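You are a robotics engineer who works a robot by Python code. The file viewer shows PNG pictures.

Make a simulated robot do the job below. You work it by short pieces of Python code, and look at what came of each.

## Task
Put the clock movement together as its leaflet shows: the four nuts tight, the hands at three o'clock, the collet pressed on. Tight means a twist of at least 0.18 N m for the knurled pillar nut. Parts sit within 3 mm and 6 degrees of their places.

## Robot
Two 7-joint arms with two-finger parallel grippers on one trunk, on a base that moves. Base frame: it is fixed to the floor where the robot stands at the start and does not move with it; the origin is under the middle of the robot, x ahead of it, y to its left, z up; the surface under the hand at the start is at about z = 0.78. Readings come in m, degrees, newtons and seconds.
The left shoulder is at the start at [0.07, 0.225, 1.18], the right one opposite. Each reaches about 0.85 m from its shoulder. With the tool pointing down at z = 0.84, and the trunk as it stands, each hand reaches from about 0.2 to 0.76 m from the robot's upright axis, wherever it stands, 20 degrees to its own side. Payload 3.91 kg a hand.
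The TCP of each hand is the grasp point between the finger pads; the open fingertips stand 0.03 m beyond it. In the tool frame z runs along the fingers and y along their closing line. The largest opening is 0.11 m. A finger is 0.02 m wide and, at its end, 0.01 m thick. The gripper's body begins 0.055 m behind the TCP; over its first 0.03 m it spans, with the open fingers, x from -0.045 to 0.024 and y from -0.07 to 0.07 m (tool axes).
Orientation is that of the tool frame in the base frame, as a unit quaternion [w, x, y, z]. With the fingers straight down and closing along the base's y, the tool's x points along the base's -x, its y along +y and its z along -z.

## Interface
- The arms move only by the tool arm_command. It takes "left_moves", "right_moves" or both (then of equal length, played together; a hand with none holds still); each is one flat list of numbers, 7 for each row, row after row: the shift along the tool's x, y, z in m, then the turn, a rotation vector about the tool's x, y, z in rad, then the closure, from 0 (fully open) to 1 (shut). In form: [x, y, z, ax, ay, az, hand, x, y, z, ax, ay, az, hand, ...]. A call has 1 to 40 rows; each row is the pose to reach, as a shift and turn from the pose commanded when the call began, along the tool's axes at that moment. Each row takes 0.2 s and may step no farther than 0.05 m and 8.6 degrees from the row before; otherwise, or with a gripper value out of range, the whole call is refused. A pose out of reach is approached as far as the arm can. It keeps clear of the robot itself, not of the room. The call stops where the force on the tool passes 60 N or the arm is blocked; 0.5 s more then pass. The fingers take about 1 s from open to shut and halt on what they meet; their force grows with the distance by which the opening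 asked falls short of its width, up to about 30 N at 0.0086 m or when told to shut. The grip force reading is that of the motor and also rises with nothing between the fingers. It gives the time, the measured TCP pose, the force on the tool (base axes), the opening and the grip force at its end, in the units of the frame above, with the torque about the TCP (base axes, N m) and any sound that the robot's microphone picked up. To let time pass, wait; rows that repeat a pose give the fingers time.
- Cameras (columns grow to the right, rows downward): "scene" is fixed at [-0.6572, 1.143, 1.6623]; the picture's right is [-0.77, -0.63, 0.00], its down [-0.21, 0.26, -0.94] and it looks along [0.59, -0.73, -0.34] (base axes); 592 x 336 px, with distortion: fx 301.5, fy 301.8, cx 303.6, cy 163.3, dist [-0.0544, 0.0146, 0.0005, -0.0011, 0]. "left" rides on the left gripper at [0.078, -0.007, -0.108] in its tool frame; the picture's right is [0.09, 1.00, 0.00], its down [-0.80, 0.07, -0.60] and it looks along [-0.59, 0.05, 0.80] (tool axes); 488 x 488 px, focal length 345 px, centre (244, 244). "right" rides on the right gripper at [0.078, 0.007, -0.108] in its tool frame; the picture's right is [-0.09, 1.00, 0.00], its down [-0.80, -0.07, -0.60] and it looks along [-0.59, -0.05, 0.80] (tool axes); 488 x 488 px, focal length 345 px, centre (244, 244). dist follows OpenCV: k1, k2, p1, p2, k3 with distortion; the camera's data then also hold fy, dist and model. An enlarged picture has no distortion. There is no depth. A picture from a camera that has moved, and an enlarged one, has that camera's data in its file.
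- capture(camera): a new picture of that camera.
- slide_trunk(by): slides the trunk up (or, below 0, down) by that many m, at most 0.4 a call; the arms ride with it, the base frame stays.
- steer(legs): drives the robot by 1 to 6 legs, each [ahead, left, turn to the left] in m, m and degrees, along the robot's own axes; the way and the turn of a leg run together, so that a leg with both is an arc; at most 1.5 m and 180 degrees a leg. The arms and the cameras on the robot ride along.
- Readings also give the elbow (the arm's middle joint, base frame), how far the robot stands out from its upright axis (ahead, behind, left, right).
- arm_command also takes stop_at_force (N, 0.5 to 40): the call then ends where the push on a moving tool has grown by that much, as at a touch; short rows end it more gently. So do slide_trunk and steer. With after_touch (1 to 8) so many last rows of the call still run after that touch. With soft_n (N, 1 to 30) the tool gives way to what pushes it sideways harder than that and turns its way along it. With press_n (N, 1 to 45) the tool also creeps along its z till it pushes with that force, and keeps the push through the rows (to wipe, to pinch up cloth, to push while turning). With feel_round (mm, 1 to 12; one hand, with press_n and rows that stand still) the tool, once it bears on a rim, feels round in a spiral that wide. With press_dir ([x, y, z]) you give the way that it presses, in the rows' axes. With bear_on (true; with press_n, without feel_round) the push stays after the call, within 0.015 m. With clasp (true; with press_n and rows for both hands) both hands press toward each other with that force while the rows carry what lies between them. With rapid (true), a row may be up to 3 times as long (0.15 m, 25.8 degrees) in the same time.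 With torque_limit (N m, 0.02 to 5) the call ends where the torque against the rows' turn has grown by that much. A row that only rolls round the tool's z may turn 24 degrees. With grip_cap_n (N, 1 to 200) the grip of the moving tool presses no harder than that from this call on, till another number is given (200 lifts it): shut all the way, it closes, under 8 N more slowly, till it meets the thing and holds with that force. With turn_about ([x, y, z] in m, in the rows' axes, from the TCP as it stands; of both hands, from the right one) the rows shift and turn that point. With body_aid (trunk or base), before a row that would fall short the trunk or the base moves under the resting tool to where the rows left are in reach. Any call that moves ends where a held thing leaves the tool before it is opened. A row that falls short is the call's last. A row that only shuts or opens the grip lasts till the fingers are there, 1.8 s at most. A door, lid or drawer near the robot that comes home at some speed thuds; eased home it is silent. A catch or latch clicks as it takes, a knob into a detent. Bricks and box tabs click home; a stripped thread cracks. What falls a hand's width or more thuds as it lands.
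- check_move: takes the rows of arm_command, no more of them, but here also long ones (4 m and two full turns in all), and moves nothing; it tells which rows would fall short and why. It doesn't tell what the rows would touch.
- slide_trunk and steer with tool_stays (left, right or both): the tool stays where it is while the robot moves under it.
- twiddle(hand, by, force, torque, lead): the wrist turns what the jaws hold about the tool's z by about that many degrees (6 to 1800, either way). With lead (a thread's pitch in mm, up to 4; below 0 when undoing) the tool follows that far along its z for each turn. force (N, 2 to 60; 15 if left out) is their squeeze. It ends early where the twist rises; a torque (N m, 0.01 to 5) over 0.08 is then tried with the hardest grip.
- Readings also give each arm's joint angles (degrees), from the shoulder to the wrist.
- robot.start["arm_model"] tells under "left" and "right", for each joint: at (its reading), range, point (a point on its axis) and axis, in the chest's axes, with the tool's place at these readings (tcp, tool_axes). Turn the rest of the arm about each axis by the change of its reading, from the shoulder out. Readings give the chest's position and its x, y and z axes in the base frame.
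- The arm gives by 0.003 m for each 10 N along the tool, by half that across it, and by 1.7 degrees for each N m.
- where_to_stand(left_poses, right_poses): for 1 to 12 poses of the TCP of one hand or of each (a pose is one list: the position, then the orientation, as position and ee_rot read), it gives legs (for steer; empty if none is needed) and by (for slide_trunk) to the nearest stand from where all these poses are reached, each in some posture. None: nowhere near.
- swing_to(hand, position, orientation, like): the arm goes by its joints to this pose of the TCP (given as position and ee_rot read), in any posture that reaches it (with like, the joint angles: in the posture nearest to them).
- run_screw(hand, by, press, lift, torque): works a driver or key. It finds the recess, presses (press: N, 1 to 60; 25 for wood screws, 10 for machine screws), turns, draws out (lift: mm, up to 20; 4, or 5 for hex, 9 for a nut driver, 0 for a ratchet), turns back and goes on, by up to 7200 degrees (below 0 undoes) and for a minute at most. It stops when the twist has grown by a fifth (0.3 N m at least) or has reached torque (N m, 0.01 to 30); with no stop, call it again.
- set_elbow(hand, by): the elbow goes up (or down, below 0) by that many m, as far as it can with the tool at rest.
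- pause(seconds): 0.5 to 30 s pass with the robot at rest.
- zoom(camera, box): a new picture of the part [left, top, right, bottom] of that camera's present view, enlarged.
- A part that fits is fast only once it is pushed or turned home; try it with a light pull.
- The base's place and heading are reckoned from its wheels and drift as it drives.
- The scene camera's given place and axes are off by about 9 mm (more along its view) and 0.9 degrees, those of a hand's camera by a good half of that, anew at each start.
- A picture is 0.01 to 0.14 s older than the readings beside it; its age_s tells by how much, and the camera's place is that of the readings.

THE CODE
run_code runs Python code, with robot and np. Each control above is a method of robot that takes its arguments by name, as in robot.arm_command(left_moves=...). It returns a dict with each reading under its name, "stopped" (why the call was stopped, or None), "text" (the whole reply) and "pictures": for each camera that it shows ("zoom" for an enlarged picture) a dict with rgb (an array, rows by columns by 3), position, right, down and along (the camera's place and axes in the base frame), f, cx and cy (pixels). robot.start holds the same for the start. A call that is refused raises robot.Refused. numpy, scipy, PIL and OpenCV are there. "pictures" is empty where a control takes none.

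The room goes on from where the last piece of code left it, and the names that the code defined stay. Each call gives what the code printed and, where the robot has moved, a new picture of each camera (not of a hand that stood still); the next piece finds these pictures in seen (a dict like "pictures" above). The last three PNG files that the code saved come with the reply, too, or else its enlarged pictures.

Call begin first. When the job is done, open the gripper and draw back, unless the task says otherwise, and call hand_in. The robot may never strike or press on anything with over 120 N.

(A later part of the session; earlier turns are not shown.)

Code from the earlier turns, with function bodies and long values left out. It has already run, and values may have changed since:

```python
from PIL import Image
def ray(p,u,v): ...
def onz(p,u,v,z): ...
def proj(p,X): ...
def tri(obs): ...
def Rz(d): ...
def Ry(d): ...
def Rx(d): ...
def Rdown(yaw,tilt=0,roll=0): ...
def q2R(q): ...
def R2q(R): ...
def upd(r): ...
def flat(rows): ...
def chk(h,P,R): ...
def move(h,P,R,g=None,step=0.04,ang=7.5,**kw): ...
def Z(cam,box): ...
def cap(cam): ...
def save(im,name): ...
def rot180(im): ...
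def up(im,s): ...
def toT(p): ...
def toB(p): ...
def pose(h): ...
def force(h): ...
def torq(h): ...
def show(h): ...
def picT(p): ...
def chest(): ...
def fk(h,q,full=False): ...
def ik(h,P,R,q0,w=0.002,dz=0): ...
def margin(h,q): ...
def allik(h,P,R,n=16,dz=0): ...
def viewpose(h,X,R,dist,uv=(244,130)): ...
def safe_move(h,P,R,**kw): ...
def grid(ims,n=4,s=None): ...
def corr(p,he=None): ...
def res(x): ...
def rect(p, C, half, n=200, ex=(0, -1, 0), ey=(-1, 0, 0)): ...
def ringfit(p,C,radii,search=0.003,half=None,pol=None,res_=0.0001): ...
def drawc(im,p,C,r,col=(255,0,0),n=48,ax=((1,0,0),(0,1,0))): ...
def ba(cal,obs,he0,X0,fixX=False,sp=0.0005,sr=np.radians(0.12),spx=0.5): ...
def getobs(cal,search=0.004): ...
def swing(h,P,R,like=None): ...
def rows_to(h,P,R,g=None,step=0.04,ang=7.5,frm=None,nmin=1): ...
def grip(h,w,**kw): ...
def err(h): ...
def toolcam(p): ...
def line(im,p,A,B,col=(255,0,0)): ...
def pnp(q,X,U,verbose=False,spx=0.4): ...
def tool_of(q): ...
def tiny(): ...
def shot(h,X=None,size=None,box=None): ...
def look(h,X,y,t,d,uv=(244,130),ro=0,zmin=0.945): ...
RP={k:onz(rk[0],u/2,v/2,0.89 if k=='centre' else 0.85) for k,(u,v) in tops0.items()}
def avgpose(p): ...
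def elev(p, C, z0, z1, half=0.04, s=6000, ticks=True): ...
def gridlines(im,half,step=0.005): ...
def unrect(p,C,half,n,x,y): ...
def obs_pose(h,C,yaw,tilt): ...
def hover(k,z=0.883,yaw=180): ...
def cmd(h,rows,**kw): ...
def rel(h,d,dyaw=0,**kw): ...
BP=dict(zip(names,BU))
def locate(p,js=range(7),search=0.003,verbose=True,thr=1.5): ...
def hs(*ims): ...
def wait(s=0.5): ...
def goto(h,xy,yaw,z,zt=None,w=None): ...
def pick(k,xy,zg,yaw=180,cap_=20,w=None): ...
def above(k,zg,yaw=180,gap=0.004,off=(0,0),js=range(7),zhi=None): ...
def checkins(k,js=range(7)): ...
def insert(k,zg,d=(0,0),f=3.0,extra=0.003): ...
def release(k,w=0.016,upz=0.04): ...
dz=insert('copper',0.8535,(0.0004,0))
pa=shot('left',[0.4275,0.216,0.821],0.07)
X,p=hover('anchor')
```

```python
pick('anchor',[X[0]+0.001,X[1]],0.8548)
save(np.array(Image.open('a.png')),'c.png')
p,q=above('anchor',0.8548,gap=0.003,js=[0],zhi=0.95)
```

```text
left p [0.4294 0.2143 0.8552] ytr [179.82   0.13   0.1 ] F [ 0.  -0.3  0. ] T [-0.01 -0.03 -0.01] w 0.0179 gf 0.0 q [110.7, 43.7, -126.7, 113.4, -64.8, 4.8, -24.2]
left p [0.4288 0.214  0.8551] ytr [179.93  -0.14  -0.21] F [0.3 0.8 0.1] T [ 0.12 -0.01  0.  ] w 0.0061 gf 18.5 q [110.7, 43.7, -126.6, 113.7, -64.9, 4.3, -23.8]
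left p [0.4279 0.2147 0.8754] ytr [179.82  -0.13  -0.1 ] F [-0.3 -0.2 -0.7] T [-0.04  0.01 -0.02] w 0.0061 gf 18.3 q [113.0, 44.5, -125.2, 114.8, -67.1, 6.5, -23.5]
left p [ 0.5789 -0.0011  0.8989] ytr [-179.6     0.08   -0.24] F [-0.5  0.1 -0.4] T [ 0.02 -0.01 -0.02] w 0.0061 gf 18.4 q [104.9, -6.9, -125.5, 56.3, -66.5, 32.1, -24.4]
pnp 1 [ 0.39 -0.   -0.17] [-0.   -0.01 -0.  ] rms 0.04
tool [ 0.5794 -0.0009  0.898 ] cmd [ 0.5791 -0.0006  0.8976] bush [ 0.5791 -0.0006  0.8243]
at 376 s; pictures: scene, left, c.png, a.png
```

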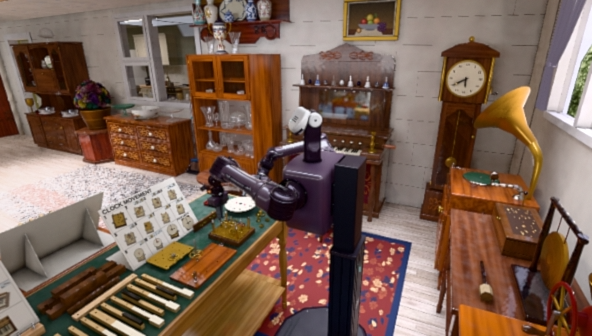

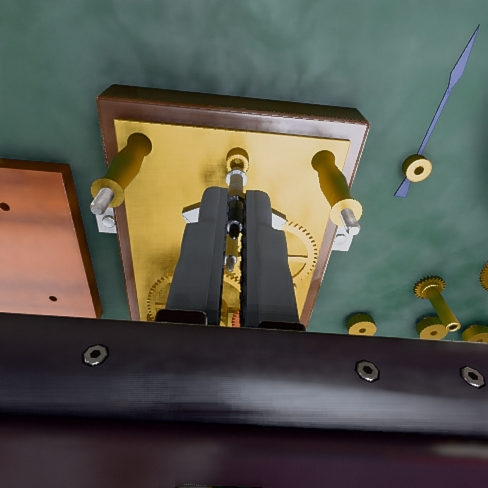

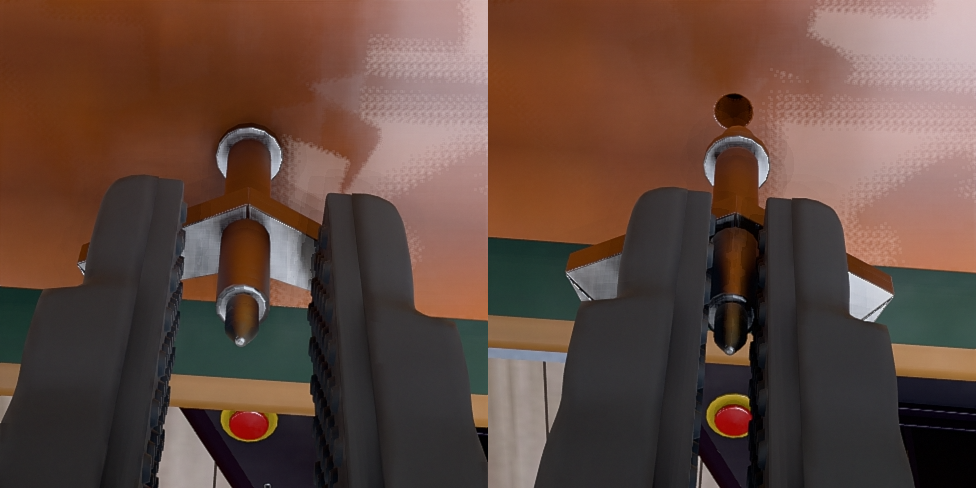

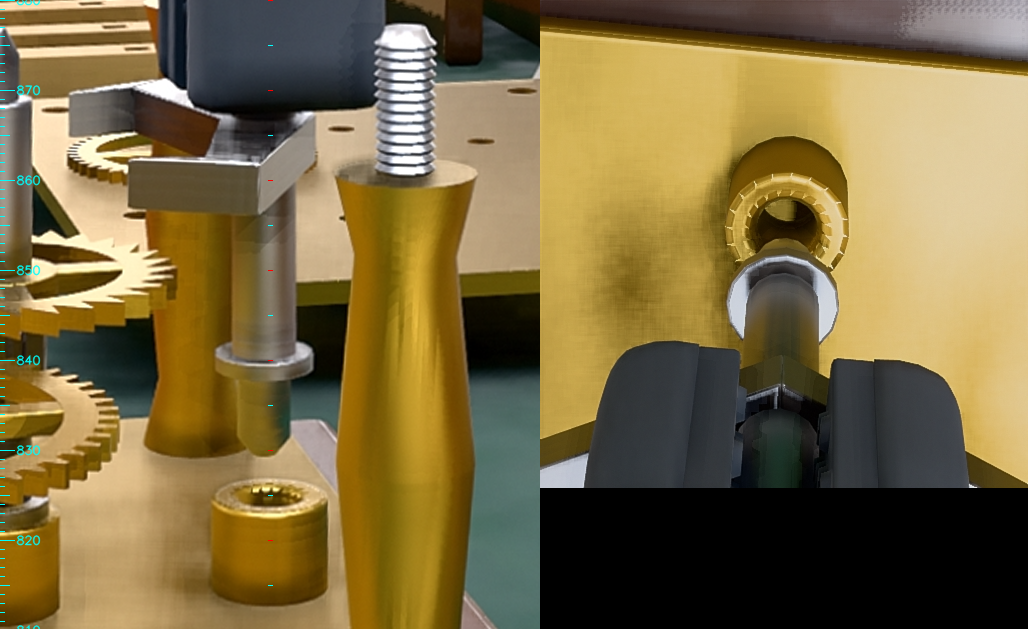

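```python
dz=insert('anchor',0.8548,(0.0005,0))
if -0.002<dz<0.0025: release('anchor',0.015)
```

```text
STOPPED: stopped in row 17 (left hand): the force on the tool changed by as much as was asked; the commanded pose now lies on the row's line, as far along as the tool go
left p [ 0.5799 -0.0007  0.8849] ytr [-179.6     0.08   -0.24] F [0.2 0.4 0.1] T [ 0.03 -0.03 -0.01] w 0.0061 gf 19.0 q [103.3, -7.3, -126.1, 55.5, -65.6, 31.2, -24.4]
seat expected 0.8846 at 0.8847
left p [ 0.5803 -0.0004  0.8848] ytr [-179.6     0.21   -0.14] F [ 0.7  0.7 -0.3] T [-0.01  0.02  0.04] w 0.015 gf 0.0 q [103.2, -7.0, -126.0, 55.7, -65.5, 31.1, -24.3]
at 386 s; pictures: scene, left, a.png, b.png
```

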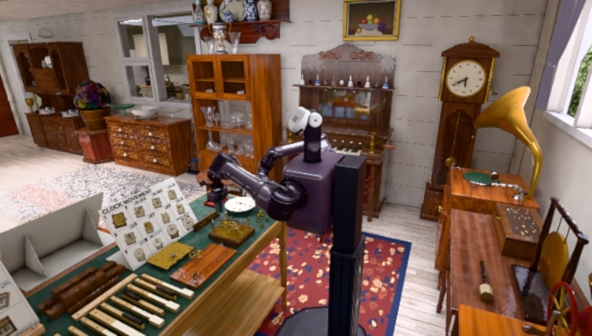

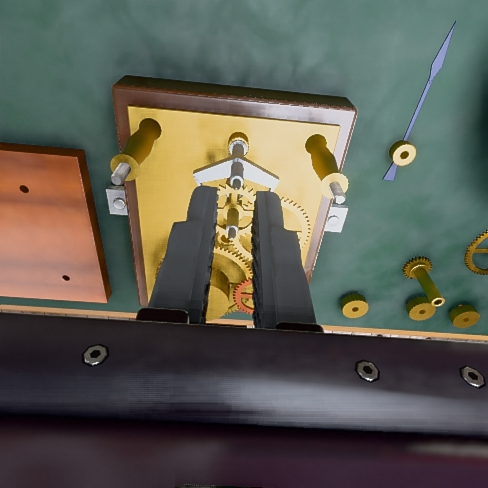

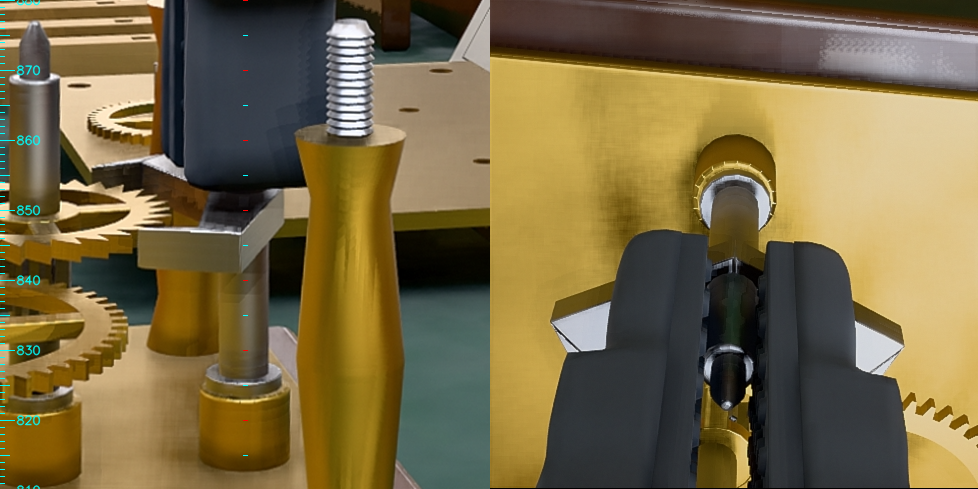

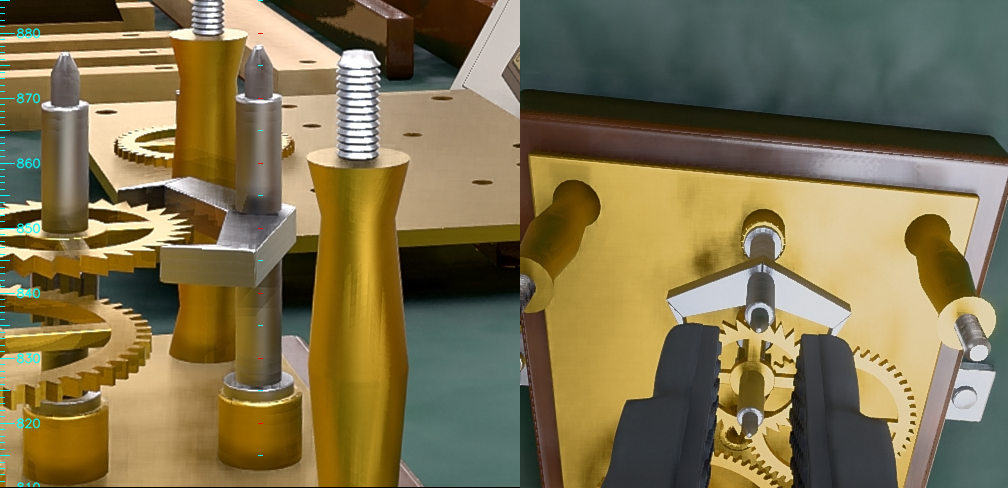

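```python
RP['fly'][:2]=[0.426,0.3535]
goto('left',RP['fly'],270,0.93,w=0.018)
pa=shot('left',[0.426,0.3535,0.83],0.07)
X,p=hover('fly',yaw=270); show('left')
save(gridlines(rect(pa,[X[0],X[1],0.835],0.02,480),0.02),'b.png')
```

```text
shoulder at [0.426  0.3529 0.8388] [ 0.  -0.6  0. ] 1.775539884290844
left p [0.4276 0.3538 0.8829] ytr [-90.14  -0.07   0.09] F [-0.8 -0.3  1. ] T [ 0.02  0.   -0.03] w 0.0183 gf 0.0 q [120.9, 65.2, -133.2, 110.6, -72.2, 5.8, 41.5]
at 395 s; pictures: scene, left, a.png, b.png
```

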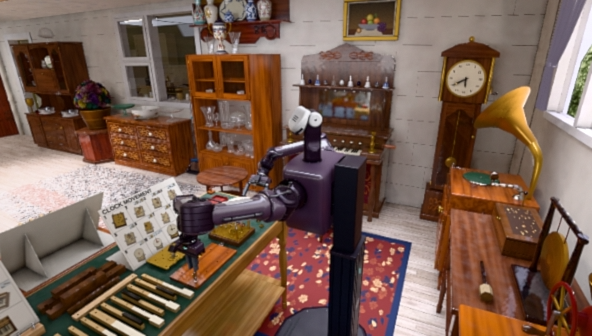

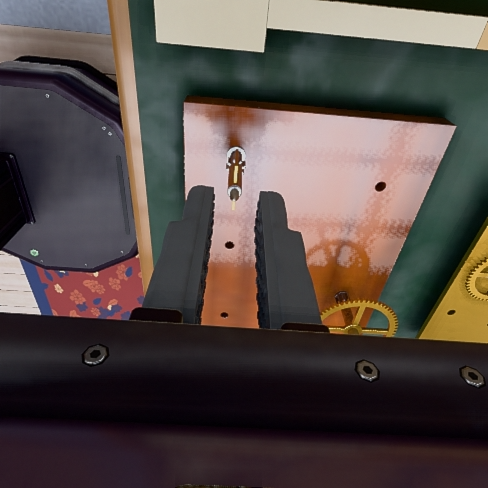

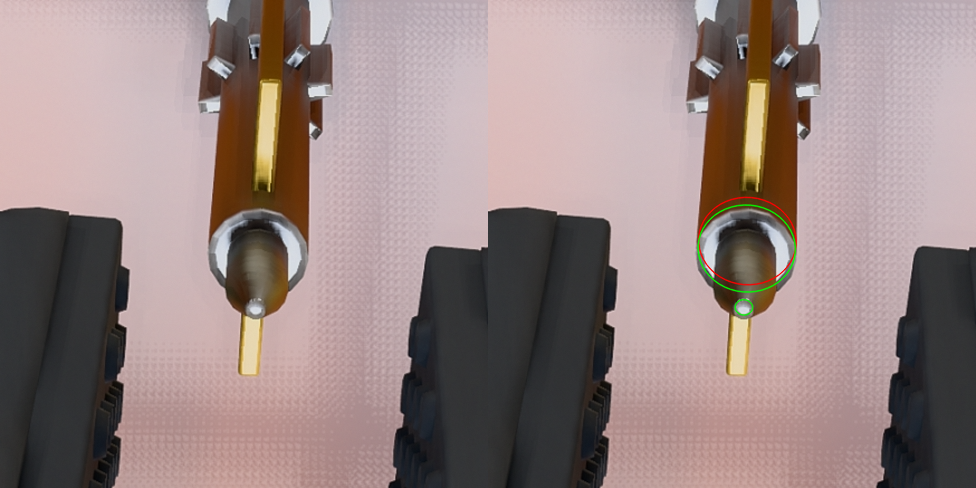

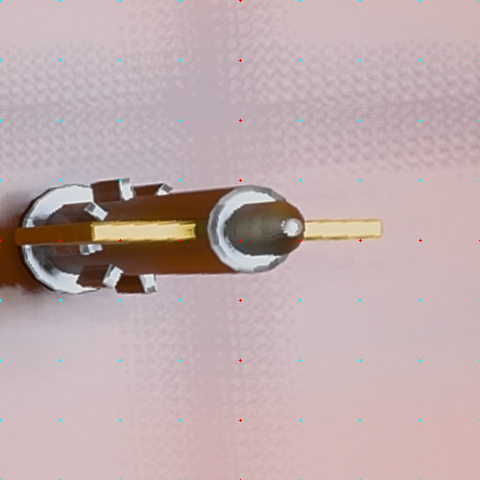

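```python
pick('fly',[X[0]+0.0003,X[1]+0.0007],0.8535,yaw=270,cap_=18)
save(np.array(Image.open('a.png')),'c.png')
p,q=above('fly',0.8535,yaw=270,gap=0.003,js=[3,6],off=(0.0005,-0.0005))
```

```text
left p [0.4248 0.3521 0.8531] ytr [-90.14  -0.07   0.09] F [0.4 0.5 0.5] T [0.03 0.01 0.  ] w 0.0183 gf 0.1 q [111.5, 66.2, -127.4, 109.0, -70.9, 1.6, 40.3]
left p [0.4251 0.3525 0.8533] ytr [-90.14   0.18   0.14] F [ 0.2 -0.1 -0.4] T [ 0.01 -0.05  0.  ] w 0.0061 gf 18.3 q [111.5, 66.4, -127.4, 109.0, -70.9, 1.7, 40.0]
left p [0.4249 0.3542 0.8728] ytr [-90.14   0.18   0.14] F [-0.7 -0.6 -0.7] T [ 0.02 -0.03 -0.03] w 0.0061 gf 18.2 q [113.7, 67.2, -125.9, 109.8, -74.1, 3.1, 40.2]
left p [ 0.487  -0.0465  0.896 ] ytr [-89.56  -0.07   0.09] F [ 0.3  0.1 -0.2] T [-0.01  0.01  0.02] w 0.0062 gf 19.0 q [108.3, -4.6, -118.5, 78.0, -64.9, 23.5, 83.5]
pnp 1 [0.72 0.2  0.06] [ 0.01 -0.02 -0.01] rms 0.06
tool [ 0.4877 -0.0462  0.8962] cmd [ 0.4877 -0.0459  0.8963] bush [ 0.4872 -0.0454  0.8243]
at 413 s; pictures: scene, left, c.png, a.png
```

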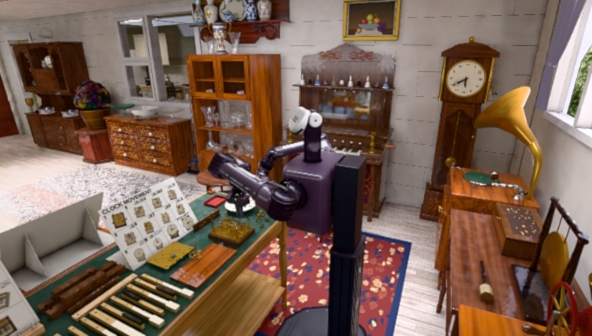

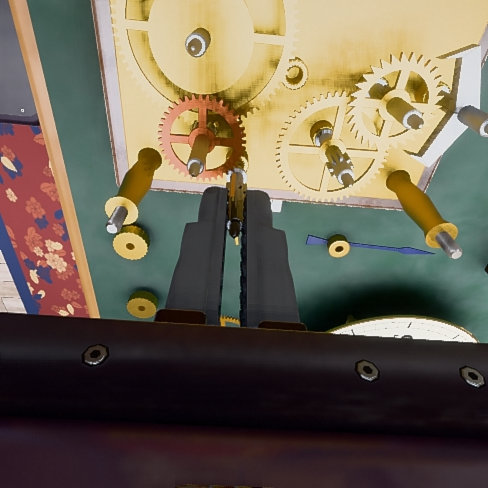

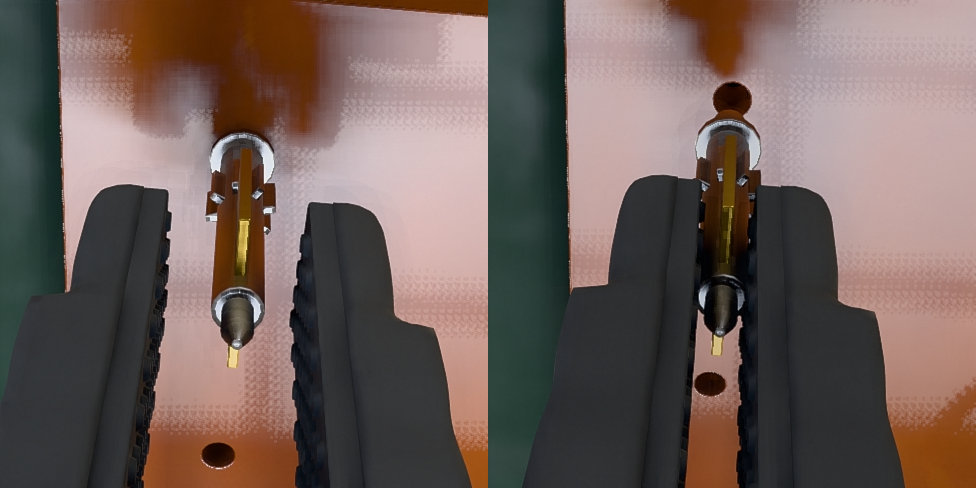

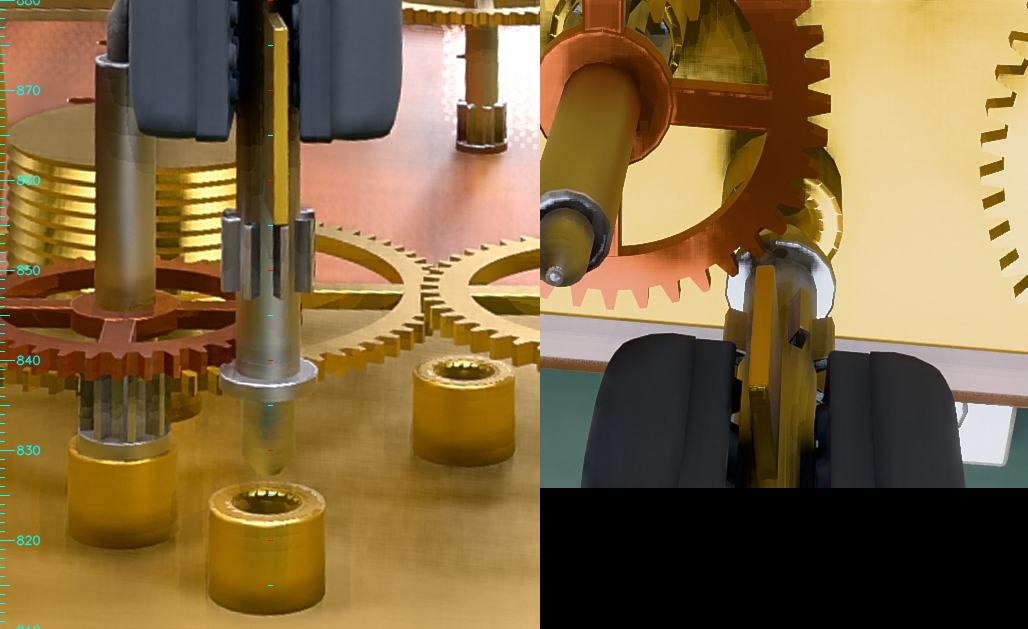

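```python
def unelev(p,C,z1,half,s,x,y):
    d=np.asarray(C)-p['position']; d[2]=0; d/=np.linalg.norm(d); ex=np.array([d[1],-d[0],0])
    X=np.array([C[0],C[1],0])+(x/s-half)*ex+np.array([0,0,z1-y/s]); return (p,*proj(p,X))
B=BP['fly']
Xc,e=tri([(p,241,289),unelev(q,B,0.88,0.03,9000,268.5,375)]); Xb,e2=tri([(p,243,226),unelev(q,B,0.88,0.03,9000,267,501)]); print(Xc,Xb,(Xc-Xb)*1000,e,e2)
rel('left',[0,0,0],dyaw=-8,ang=2); wait(0.7)
p,q=checkins('fly',js=[3,6])
```

```text
[ 0.4871 -0.0463  0.8386] [ 0.487  -0.0458  0.8245] [ 0.1388 -0.4318 14.1229] [array([-0., -0.]), array([-0.,  0.])] [array([-0.5, -0. ]), array([-0.3,  0. ])]
pnp 1 [ 0.19  0.37 -0.05] [ 0.01 -0.01 -0.  ] rms 0.03
tool [ 0.4878 -0.0461  0.8962] cmd [ 0.4877 -0.0459  0.8963] bush [ 0.4872 -0.0454  0.8243]
at 416 s; pictures: scene, left, a.png
```

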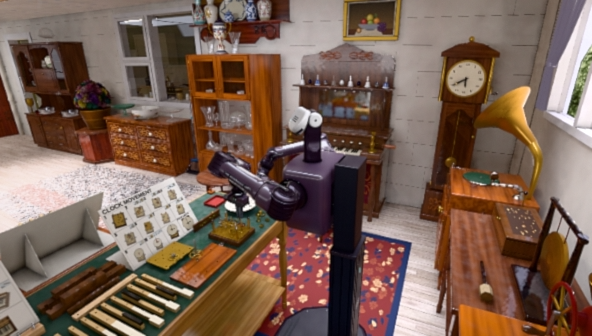

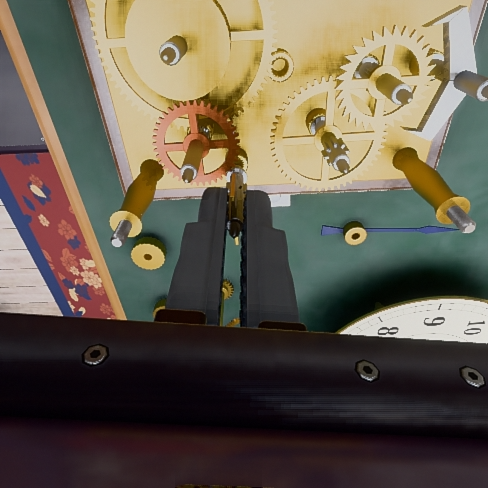

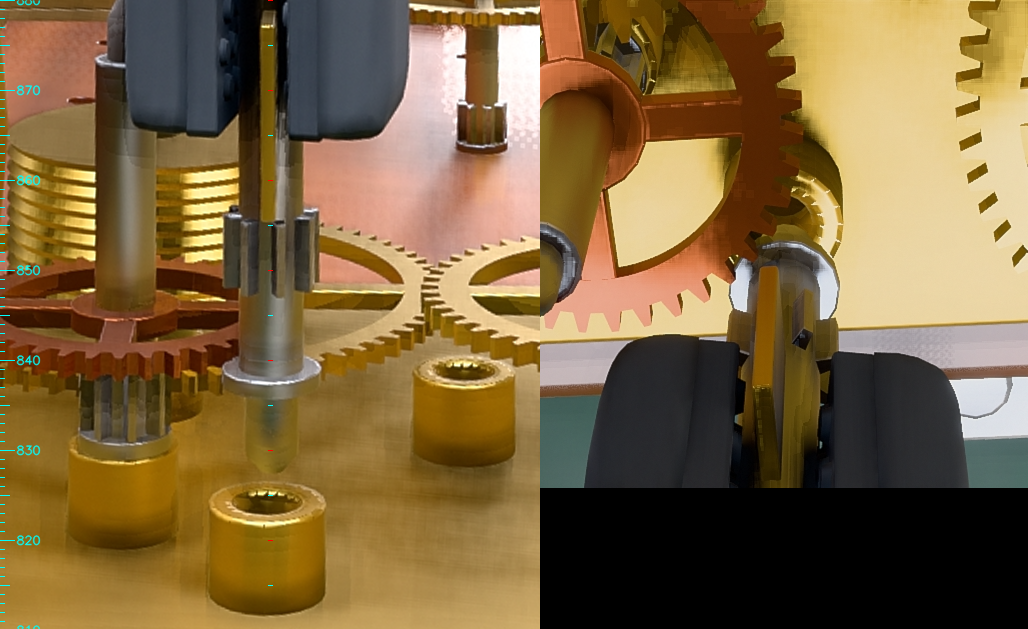

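```python
dz=insert('fly',0.8535,(-0.0004,0.0003))
if -0.002<dz<0.0022: release('fly',0.014)
```

```text
STOPPED: stopped in row 17 (left hand): the force on the tool changed by as much as was asked; the commanded pose now lies on the row's line, as far along as the tool go
left p [ 0.4874 -0.0475  0.8847] ytr [-97.78  -0.08   0.09] F [-0.  -0.1 -0.5] T [-0.04 -0.02 -0.01] w 0.0062 gf 18.9 q [107.6, -5.2, -120.2, 77.7, -63.0, 23.3, 76.0]
seat expected 0.8833 at 0.8845
left p [ 0.4874 -0.0476  0.8843] ytr [-97.78  -0.08   0.09] F [ 0.4 -0.2 -0.1] T [ 0.02 -0.01  0.02] w 0.0143 gf 0.1 q [107.5, -5.1, -120.2, 77.7, -63.0, 23.3, 76.0]
at 426 s; pictures: scene, left, a.png, b.png
```

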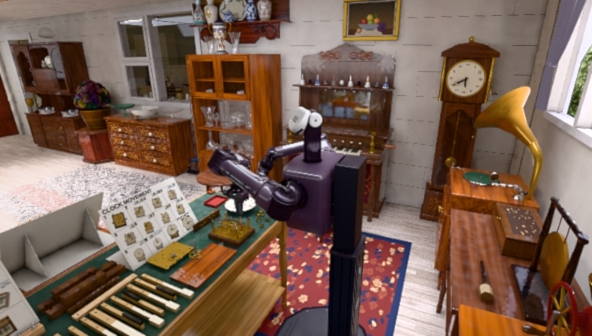

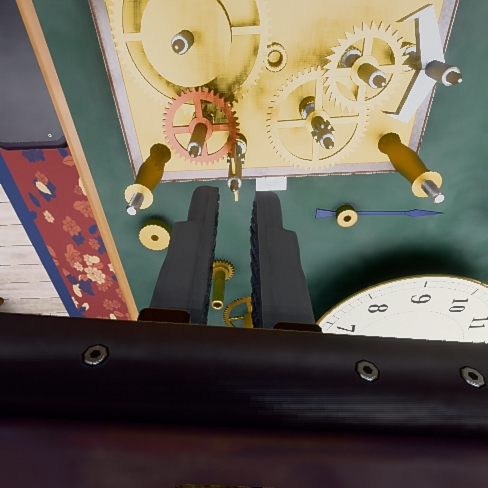

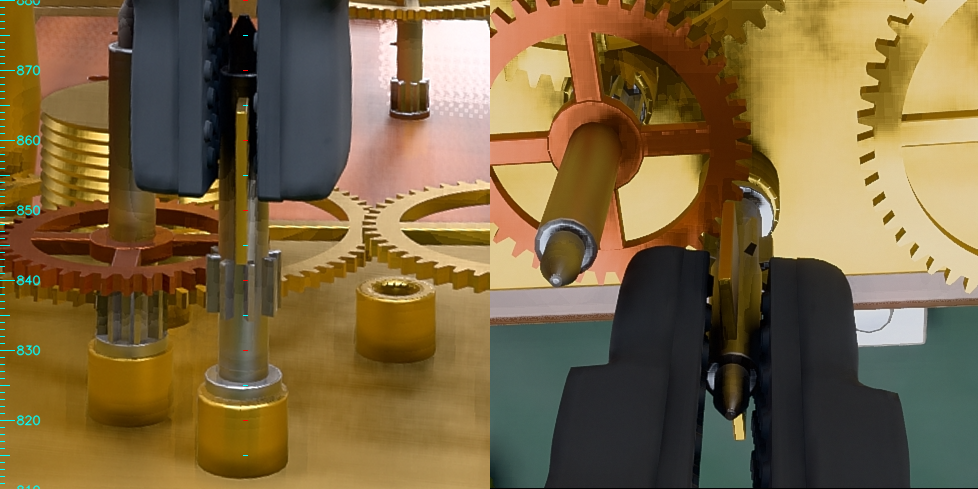

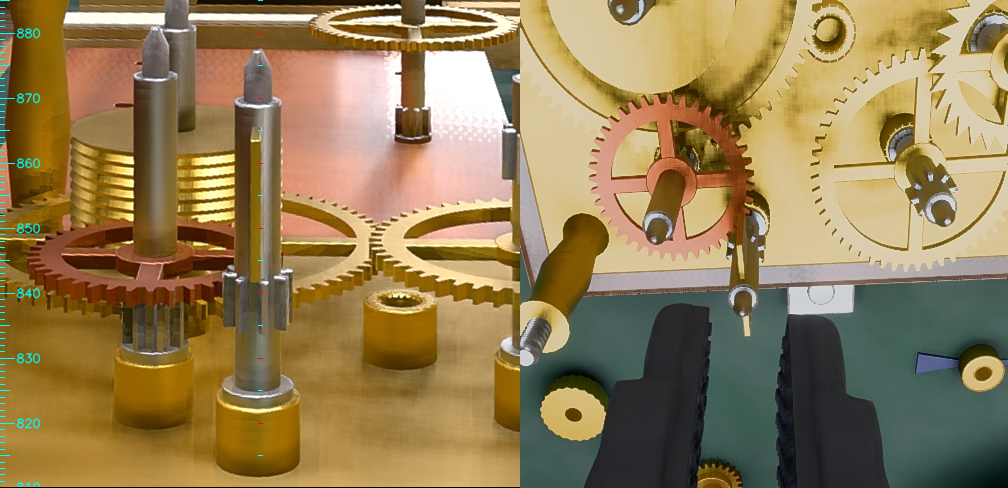

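```python
RP['centre'][:2]=[0.518,0.247]
goto('left',RP['centre'],180,0.945,w=0.02)
C=np.array([0.518,0.247,0.828]); p=shot('left',C,0.08)
X,sc=ringfit(p,C,[0.0258],0.004,pol=[1]); print(X,sc)
q=shot('right',[0.518,0.247,0.86],0.13)
im=p['rgb'].copy(); drawc(im,p,X,0.0258); drawc(im,p,X,0.0315)
save(hs(elev(q,X,0.79,0.92,0.035,s=5000),im),'a.png')
```

```text
[0.5184 0.2459 0.828 ] 0.9357862792193603
at 433 s; pictures: scene, left, a.png
```

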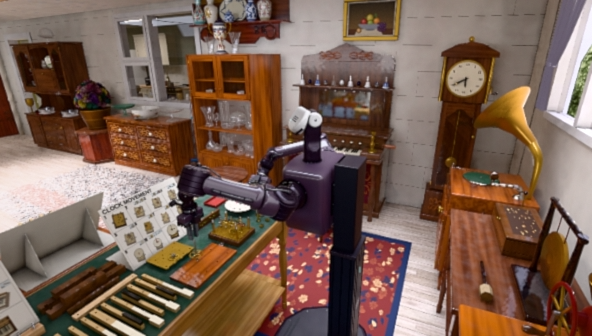

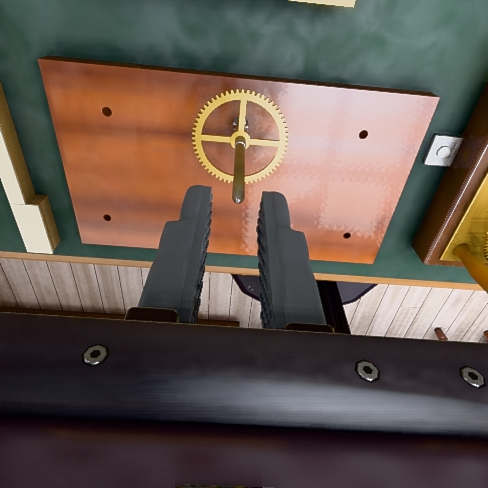

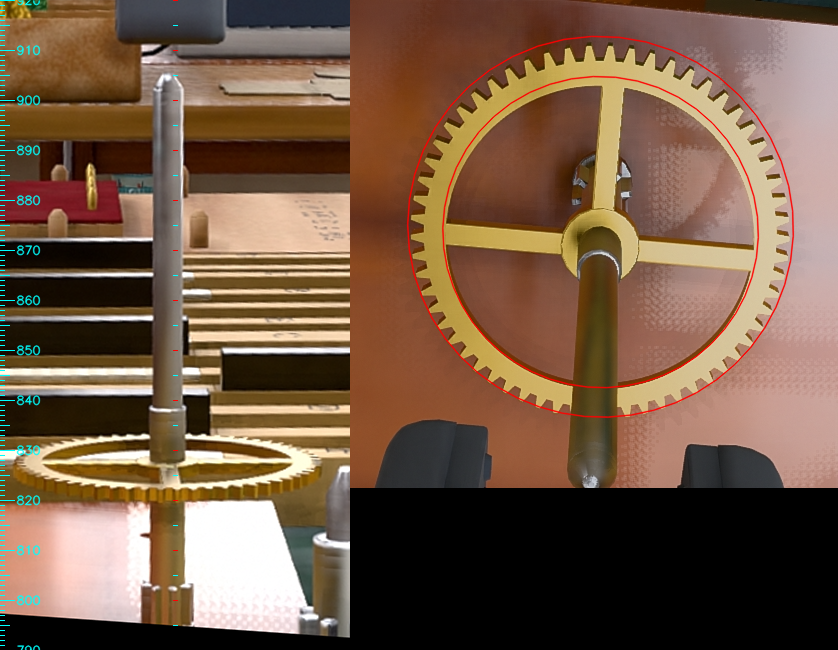

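```python
pick('centre',[0.5174,0.2459],0.890,cap_=22)
save(np.array(Image.open('a.png')),'c.png')
ZT=1.025
p,q=above('centre',0.890,gap=0.016,js=[3],zhi=1.0)
```

```text
left p [0.5178 0.248  0.8881] ytr [179.95  -0.01  -0.11] F [-1.1  0.1  0.1] T [ 0.   -0.02  0.01] w 0.02 gf 0.1 q [112.6, 38.2, -127.4, 93.9, -66.6, 15.3, -36.9]
left p [0.5194 0.2462 0.8888] ytr [179.93   0.23  -0.03] F [-1.4  1.5  2.3] T [0.04 0.06 0.01] w 0.0052 gf 18.1 q [112.5, 38.1, -127.3, 93.5, -66.7, 15.6, -37.1]
left p [0.5178 0.2462 0.907 ] ytr [179.93   0.13   0.1 ] F [ 0.2  0.3 -1. ] T [ 0.    0.   -0.04] w 0.0052 gf 18.4 q [114.6, 38.4, -126.4, 94.3, -68.8, 16.9, -37.1]
left p [0.5096 0.0028 0.9441] ytr [-179.6     0.02    0.11] F [ 1.1  0.3 -0.2] T [-0.03 -0.02 -0.04] w 0.0052 gf 18.2 q [114.2, 3.0, -118.2, 81.2, -67.7, 27.6, -12.0]
no locate operands could not be broadcast together with shapes (0,) (3,)
at 451 s; pictures: scene, left, c.png, a.png
```

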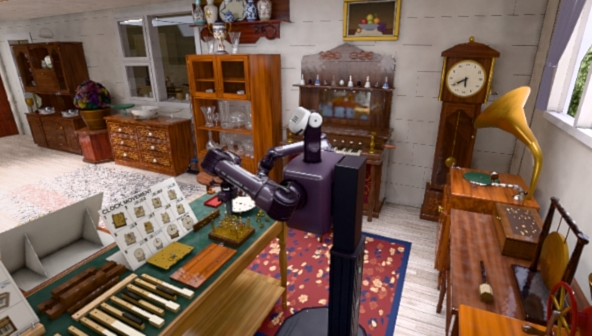

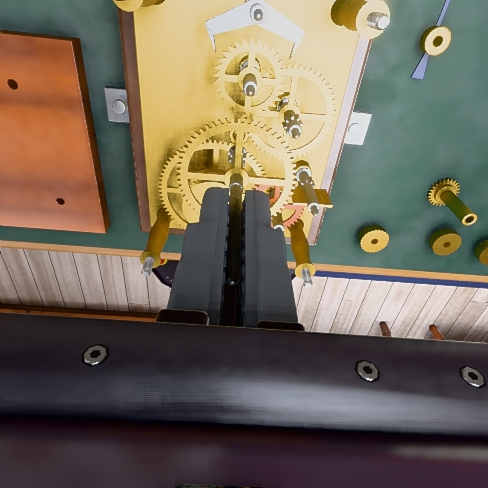

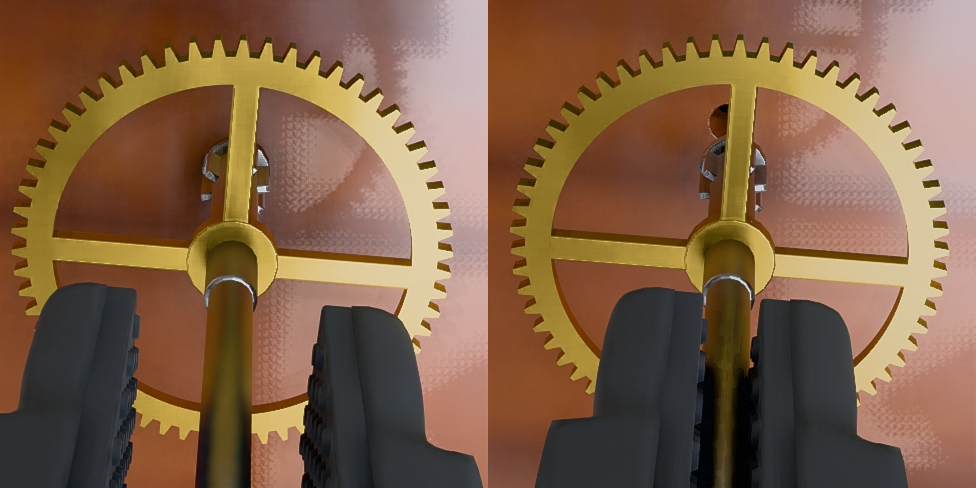

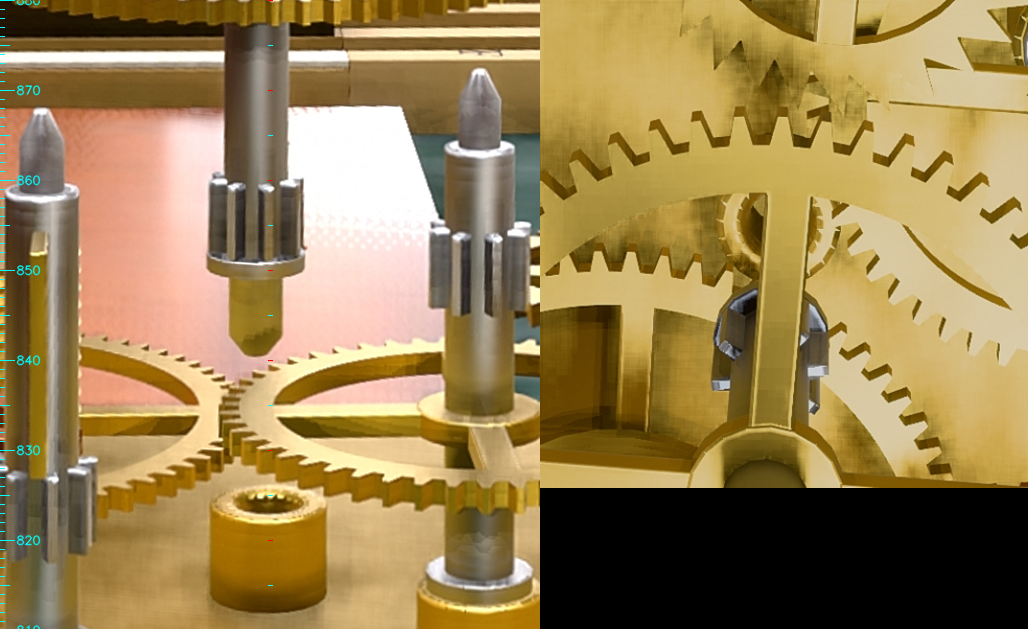

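```python
rel('left',[0.0013,-0.0001,0]); wait(0.6)
rel('left',[0,0,-0.0135],step=0.0015,stop_at_force=2); wait(0.7); show('left')
p,q=checkins('centre',js=[3])
```

```text
left p [0.5126 0.0017 0.9307] ytr [-179.6     0.02    0.11] F [ 0.6  0.2 -1.1] T [0.   0.04 0.  ] w 0.0052 gf 18.9 q [113.3, 2.2, -120.1, 80.5, -65.6, 27.4, -11.6]
no locate operands could not be broadcast together with shapes (0,) (3,)
at 455 s; pictures: scene, left, a.png
```

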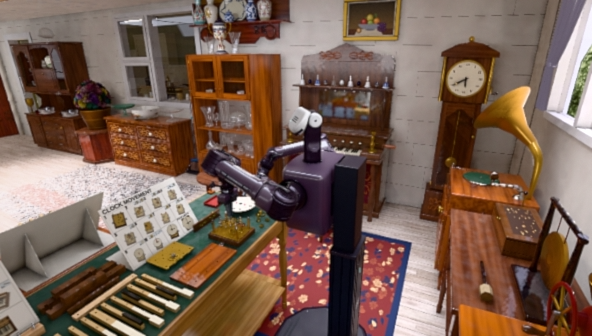

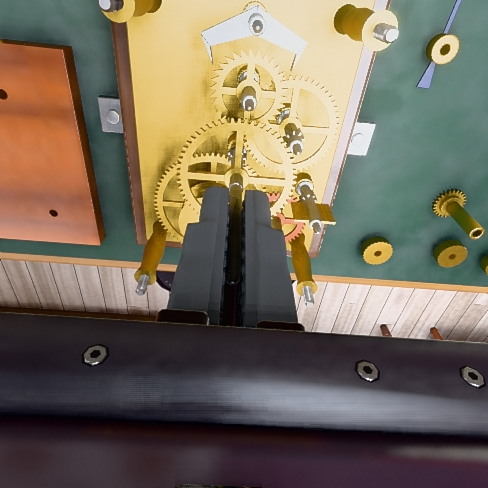

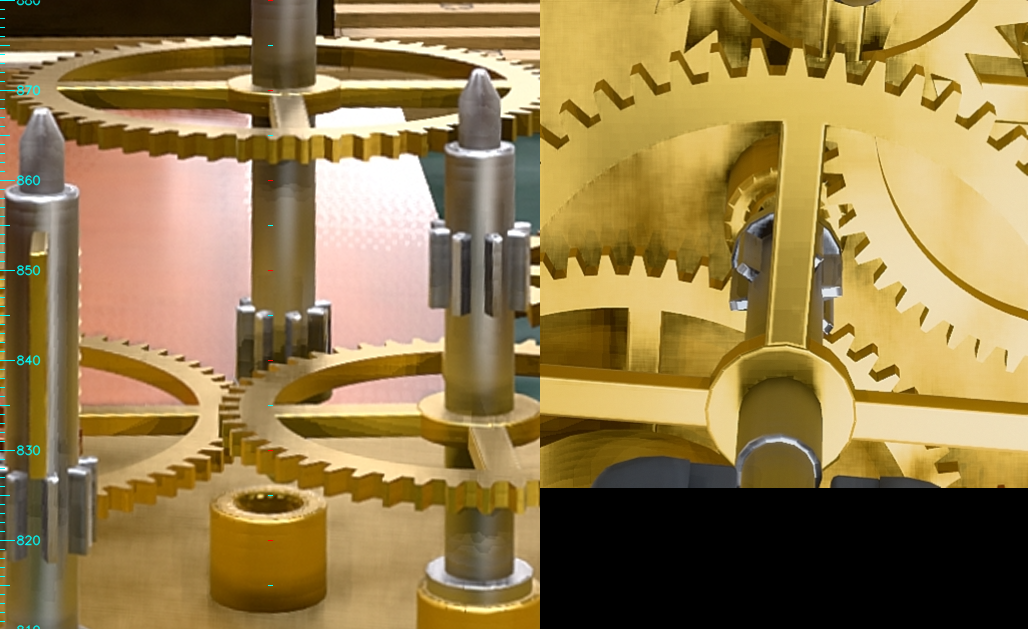

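```python
rel('left',[-0.0013,0.0005,0]); wait(1.0); show('left')
p,q=checkins('centre',js=[3])
```

```text
left p [0.5098 0.0029 0.929 ] ytr [-179.6     0.02    0.11] F [ 1.3 -0.2 -0.9] T [0.02 0.01 0.01] w 0.0052 gf 18.2 q [113.4, 2.5, -119.9, 81.1, -65.6, 27.1, -11.3]
no locate operands could not be broadcast together with shapes (0,) (3,)
at 456 s; pictures: scene, a.png
```

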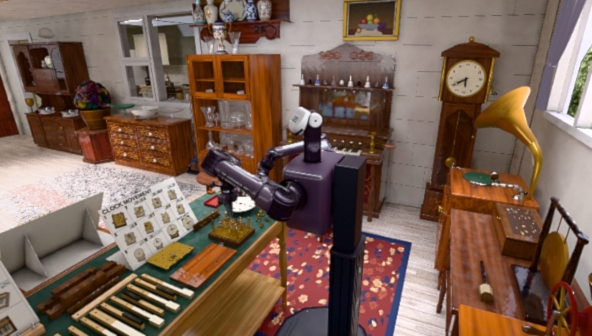

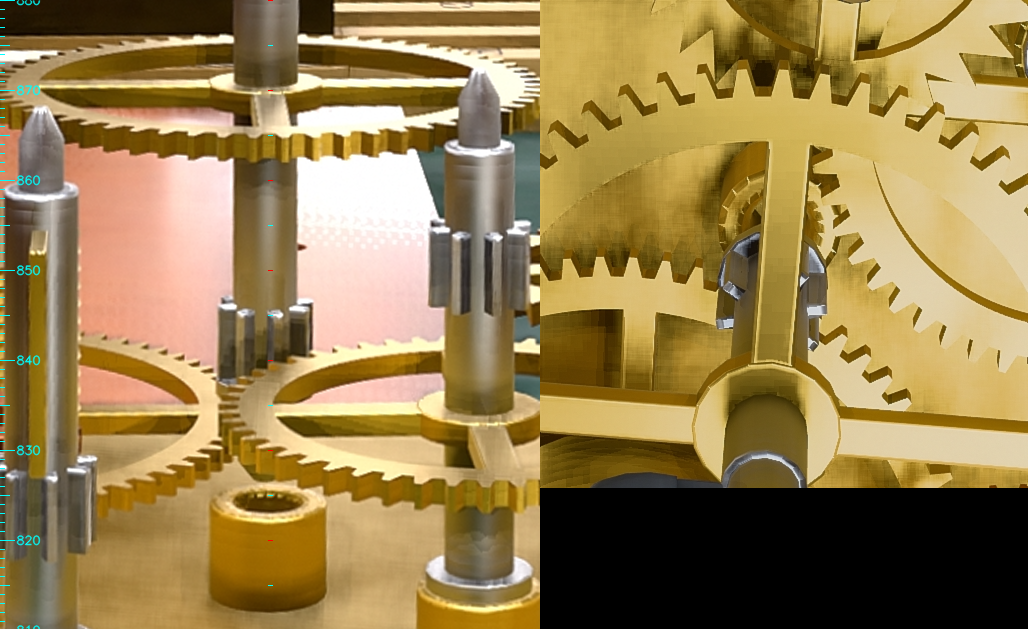

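```python
dz=insert('centre',0.890,(0.0001,0),extra=0.004)
```

```text
STOPPED: stopped in row 16 (left hand): the force on the tool changed by as much as was asked; the commanded pose now lies on the row's line, as far along as the tool go
left p [0.509  0.0015 0.918 ] ytr [-179.6    -0.08    0.24] F [ 0.3 -1.1 -0.1] T [-0.03 -0.07 -0.01] w 0.0052 gf 18.2 q [112.0, 2.5, -120.3, 81.1, -64.8, 25.7, -11.1]
seat expected 0.9198 at 0.918
at 462 s; pictures: scene, left, a.png
```

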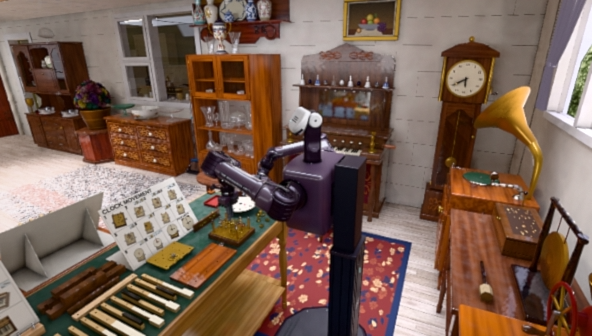

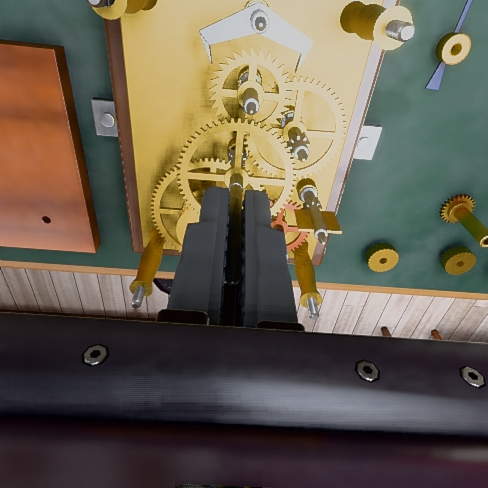

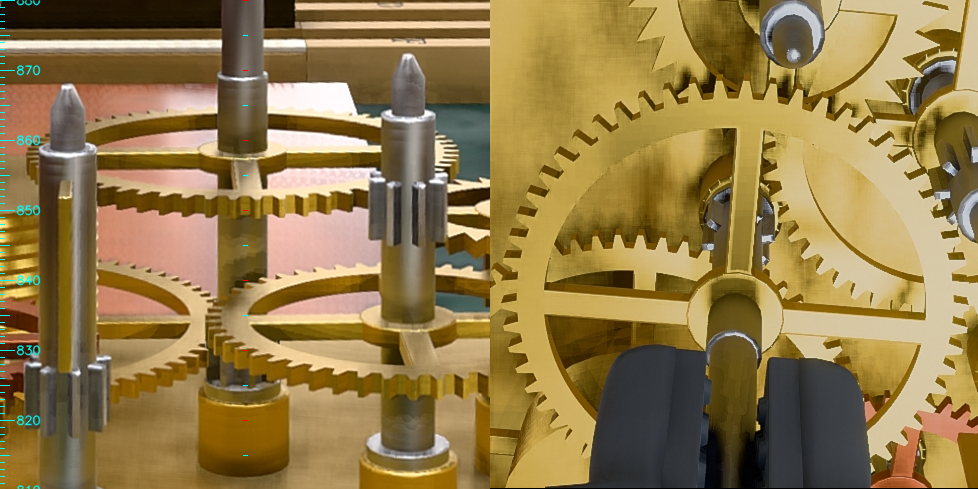

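```python
grip('left',0.018); wait(0.5); rel('left',[0,0,0.075],step=0.005,stop_at_force=3); wait(0.5)
grip('left',0.11); wait(0.5)
ptrain=shot('left',[0.515,0,0.86],0.17)
q=shot('right',[0.51,0,0.87],0.17)
save(hs(up(ptrain['rgb'],1.5),elev(q,BP['centre'],0.80,0.945,0.085,s=5000)),'b.png')
FP=np.array([0.665,0.30,0.785])
move('left',[0.51,0.0,1.03],Rdown(180)); safe_move('left',[0.55,0.28,1.03],Rdown(270)); 
look('left',FP,270,0,0.33,(244,130)); show('left'); fp1=shot('left',FP,0.24)
save(gridlines(rect(fp1,FP,0.11,990),0.11,0.01),'a.png')
```

```text
SKIP left hand would fall short: row 4 (row 4: joint 3 at its end (1 is at the shoulder); short by 0.006 m and 0.0 degrees; another posture of the arm reaches the last pose; with body_aid the robot looks for a place from which the rows are in reach)
left p [0.5509 0.2796 1.0281] ytr [-89.89  -0.02  -0.16] F [-0.5 -0.3  0.3] T [ 0.03 -0.01 -0.02] w 0.11 gf 0.0 q [127.9, 34.2, -129.1, 82.5, -79.5, 31.6, 40.5]
at 473 s; pictures: scene, left, b.png, a.png
```

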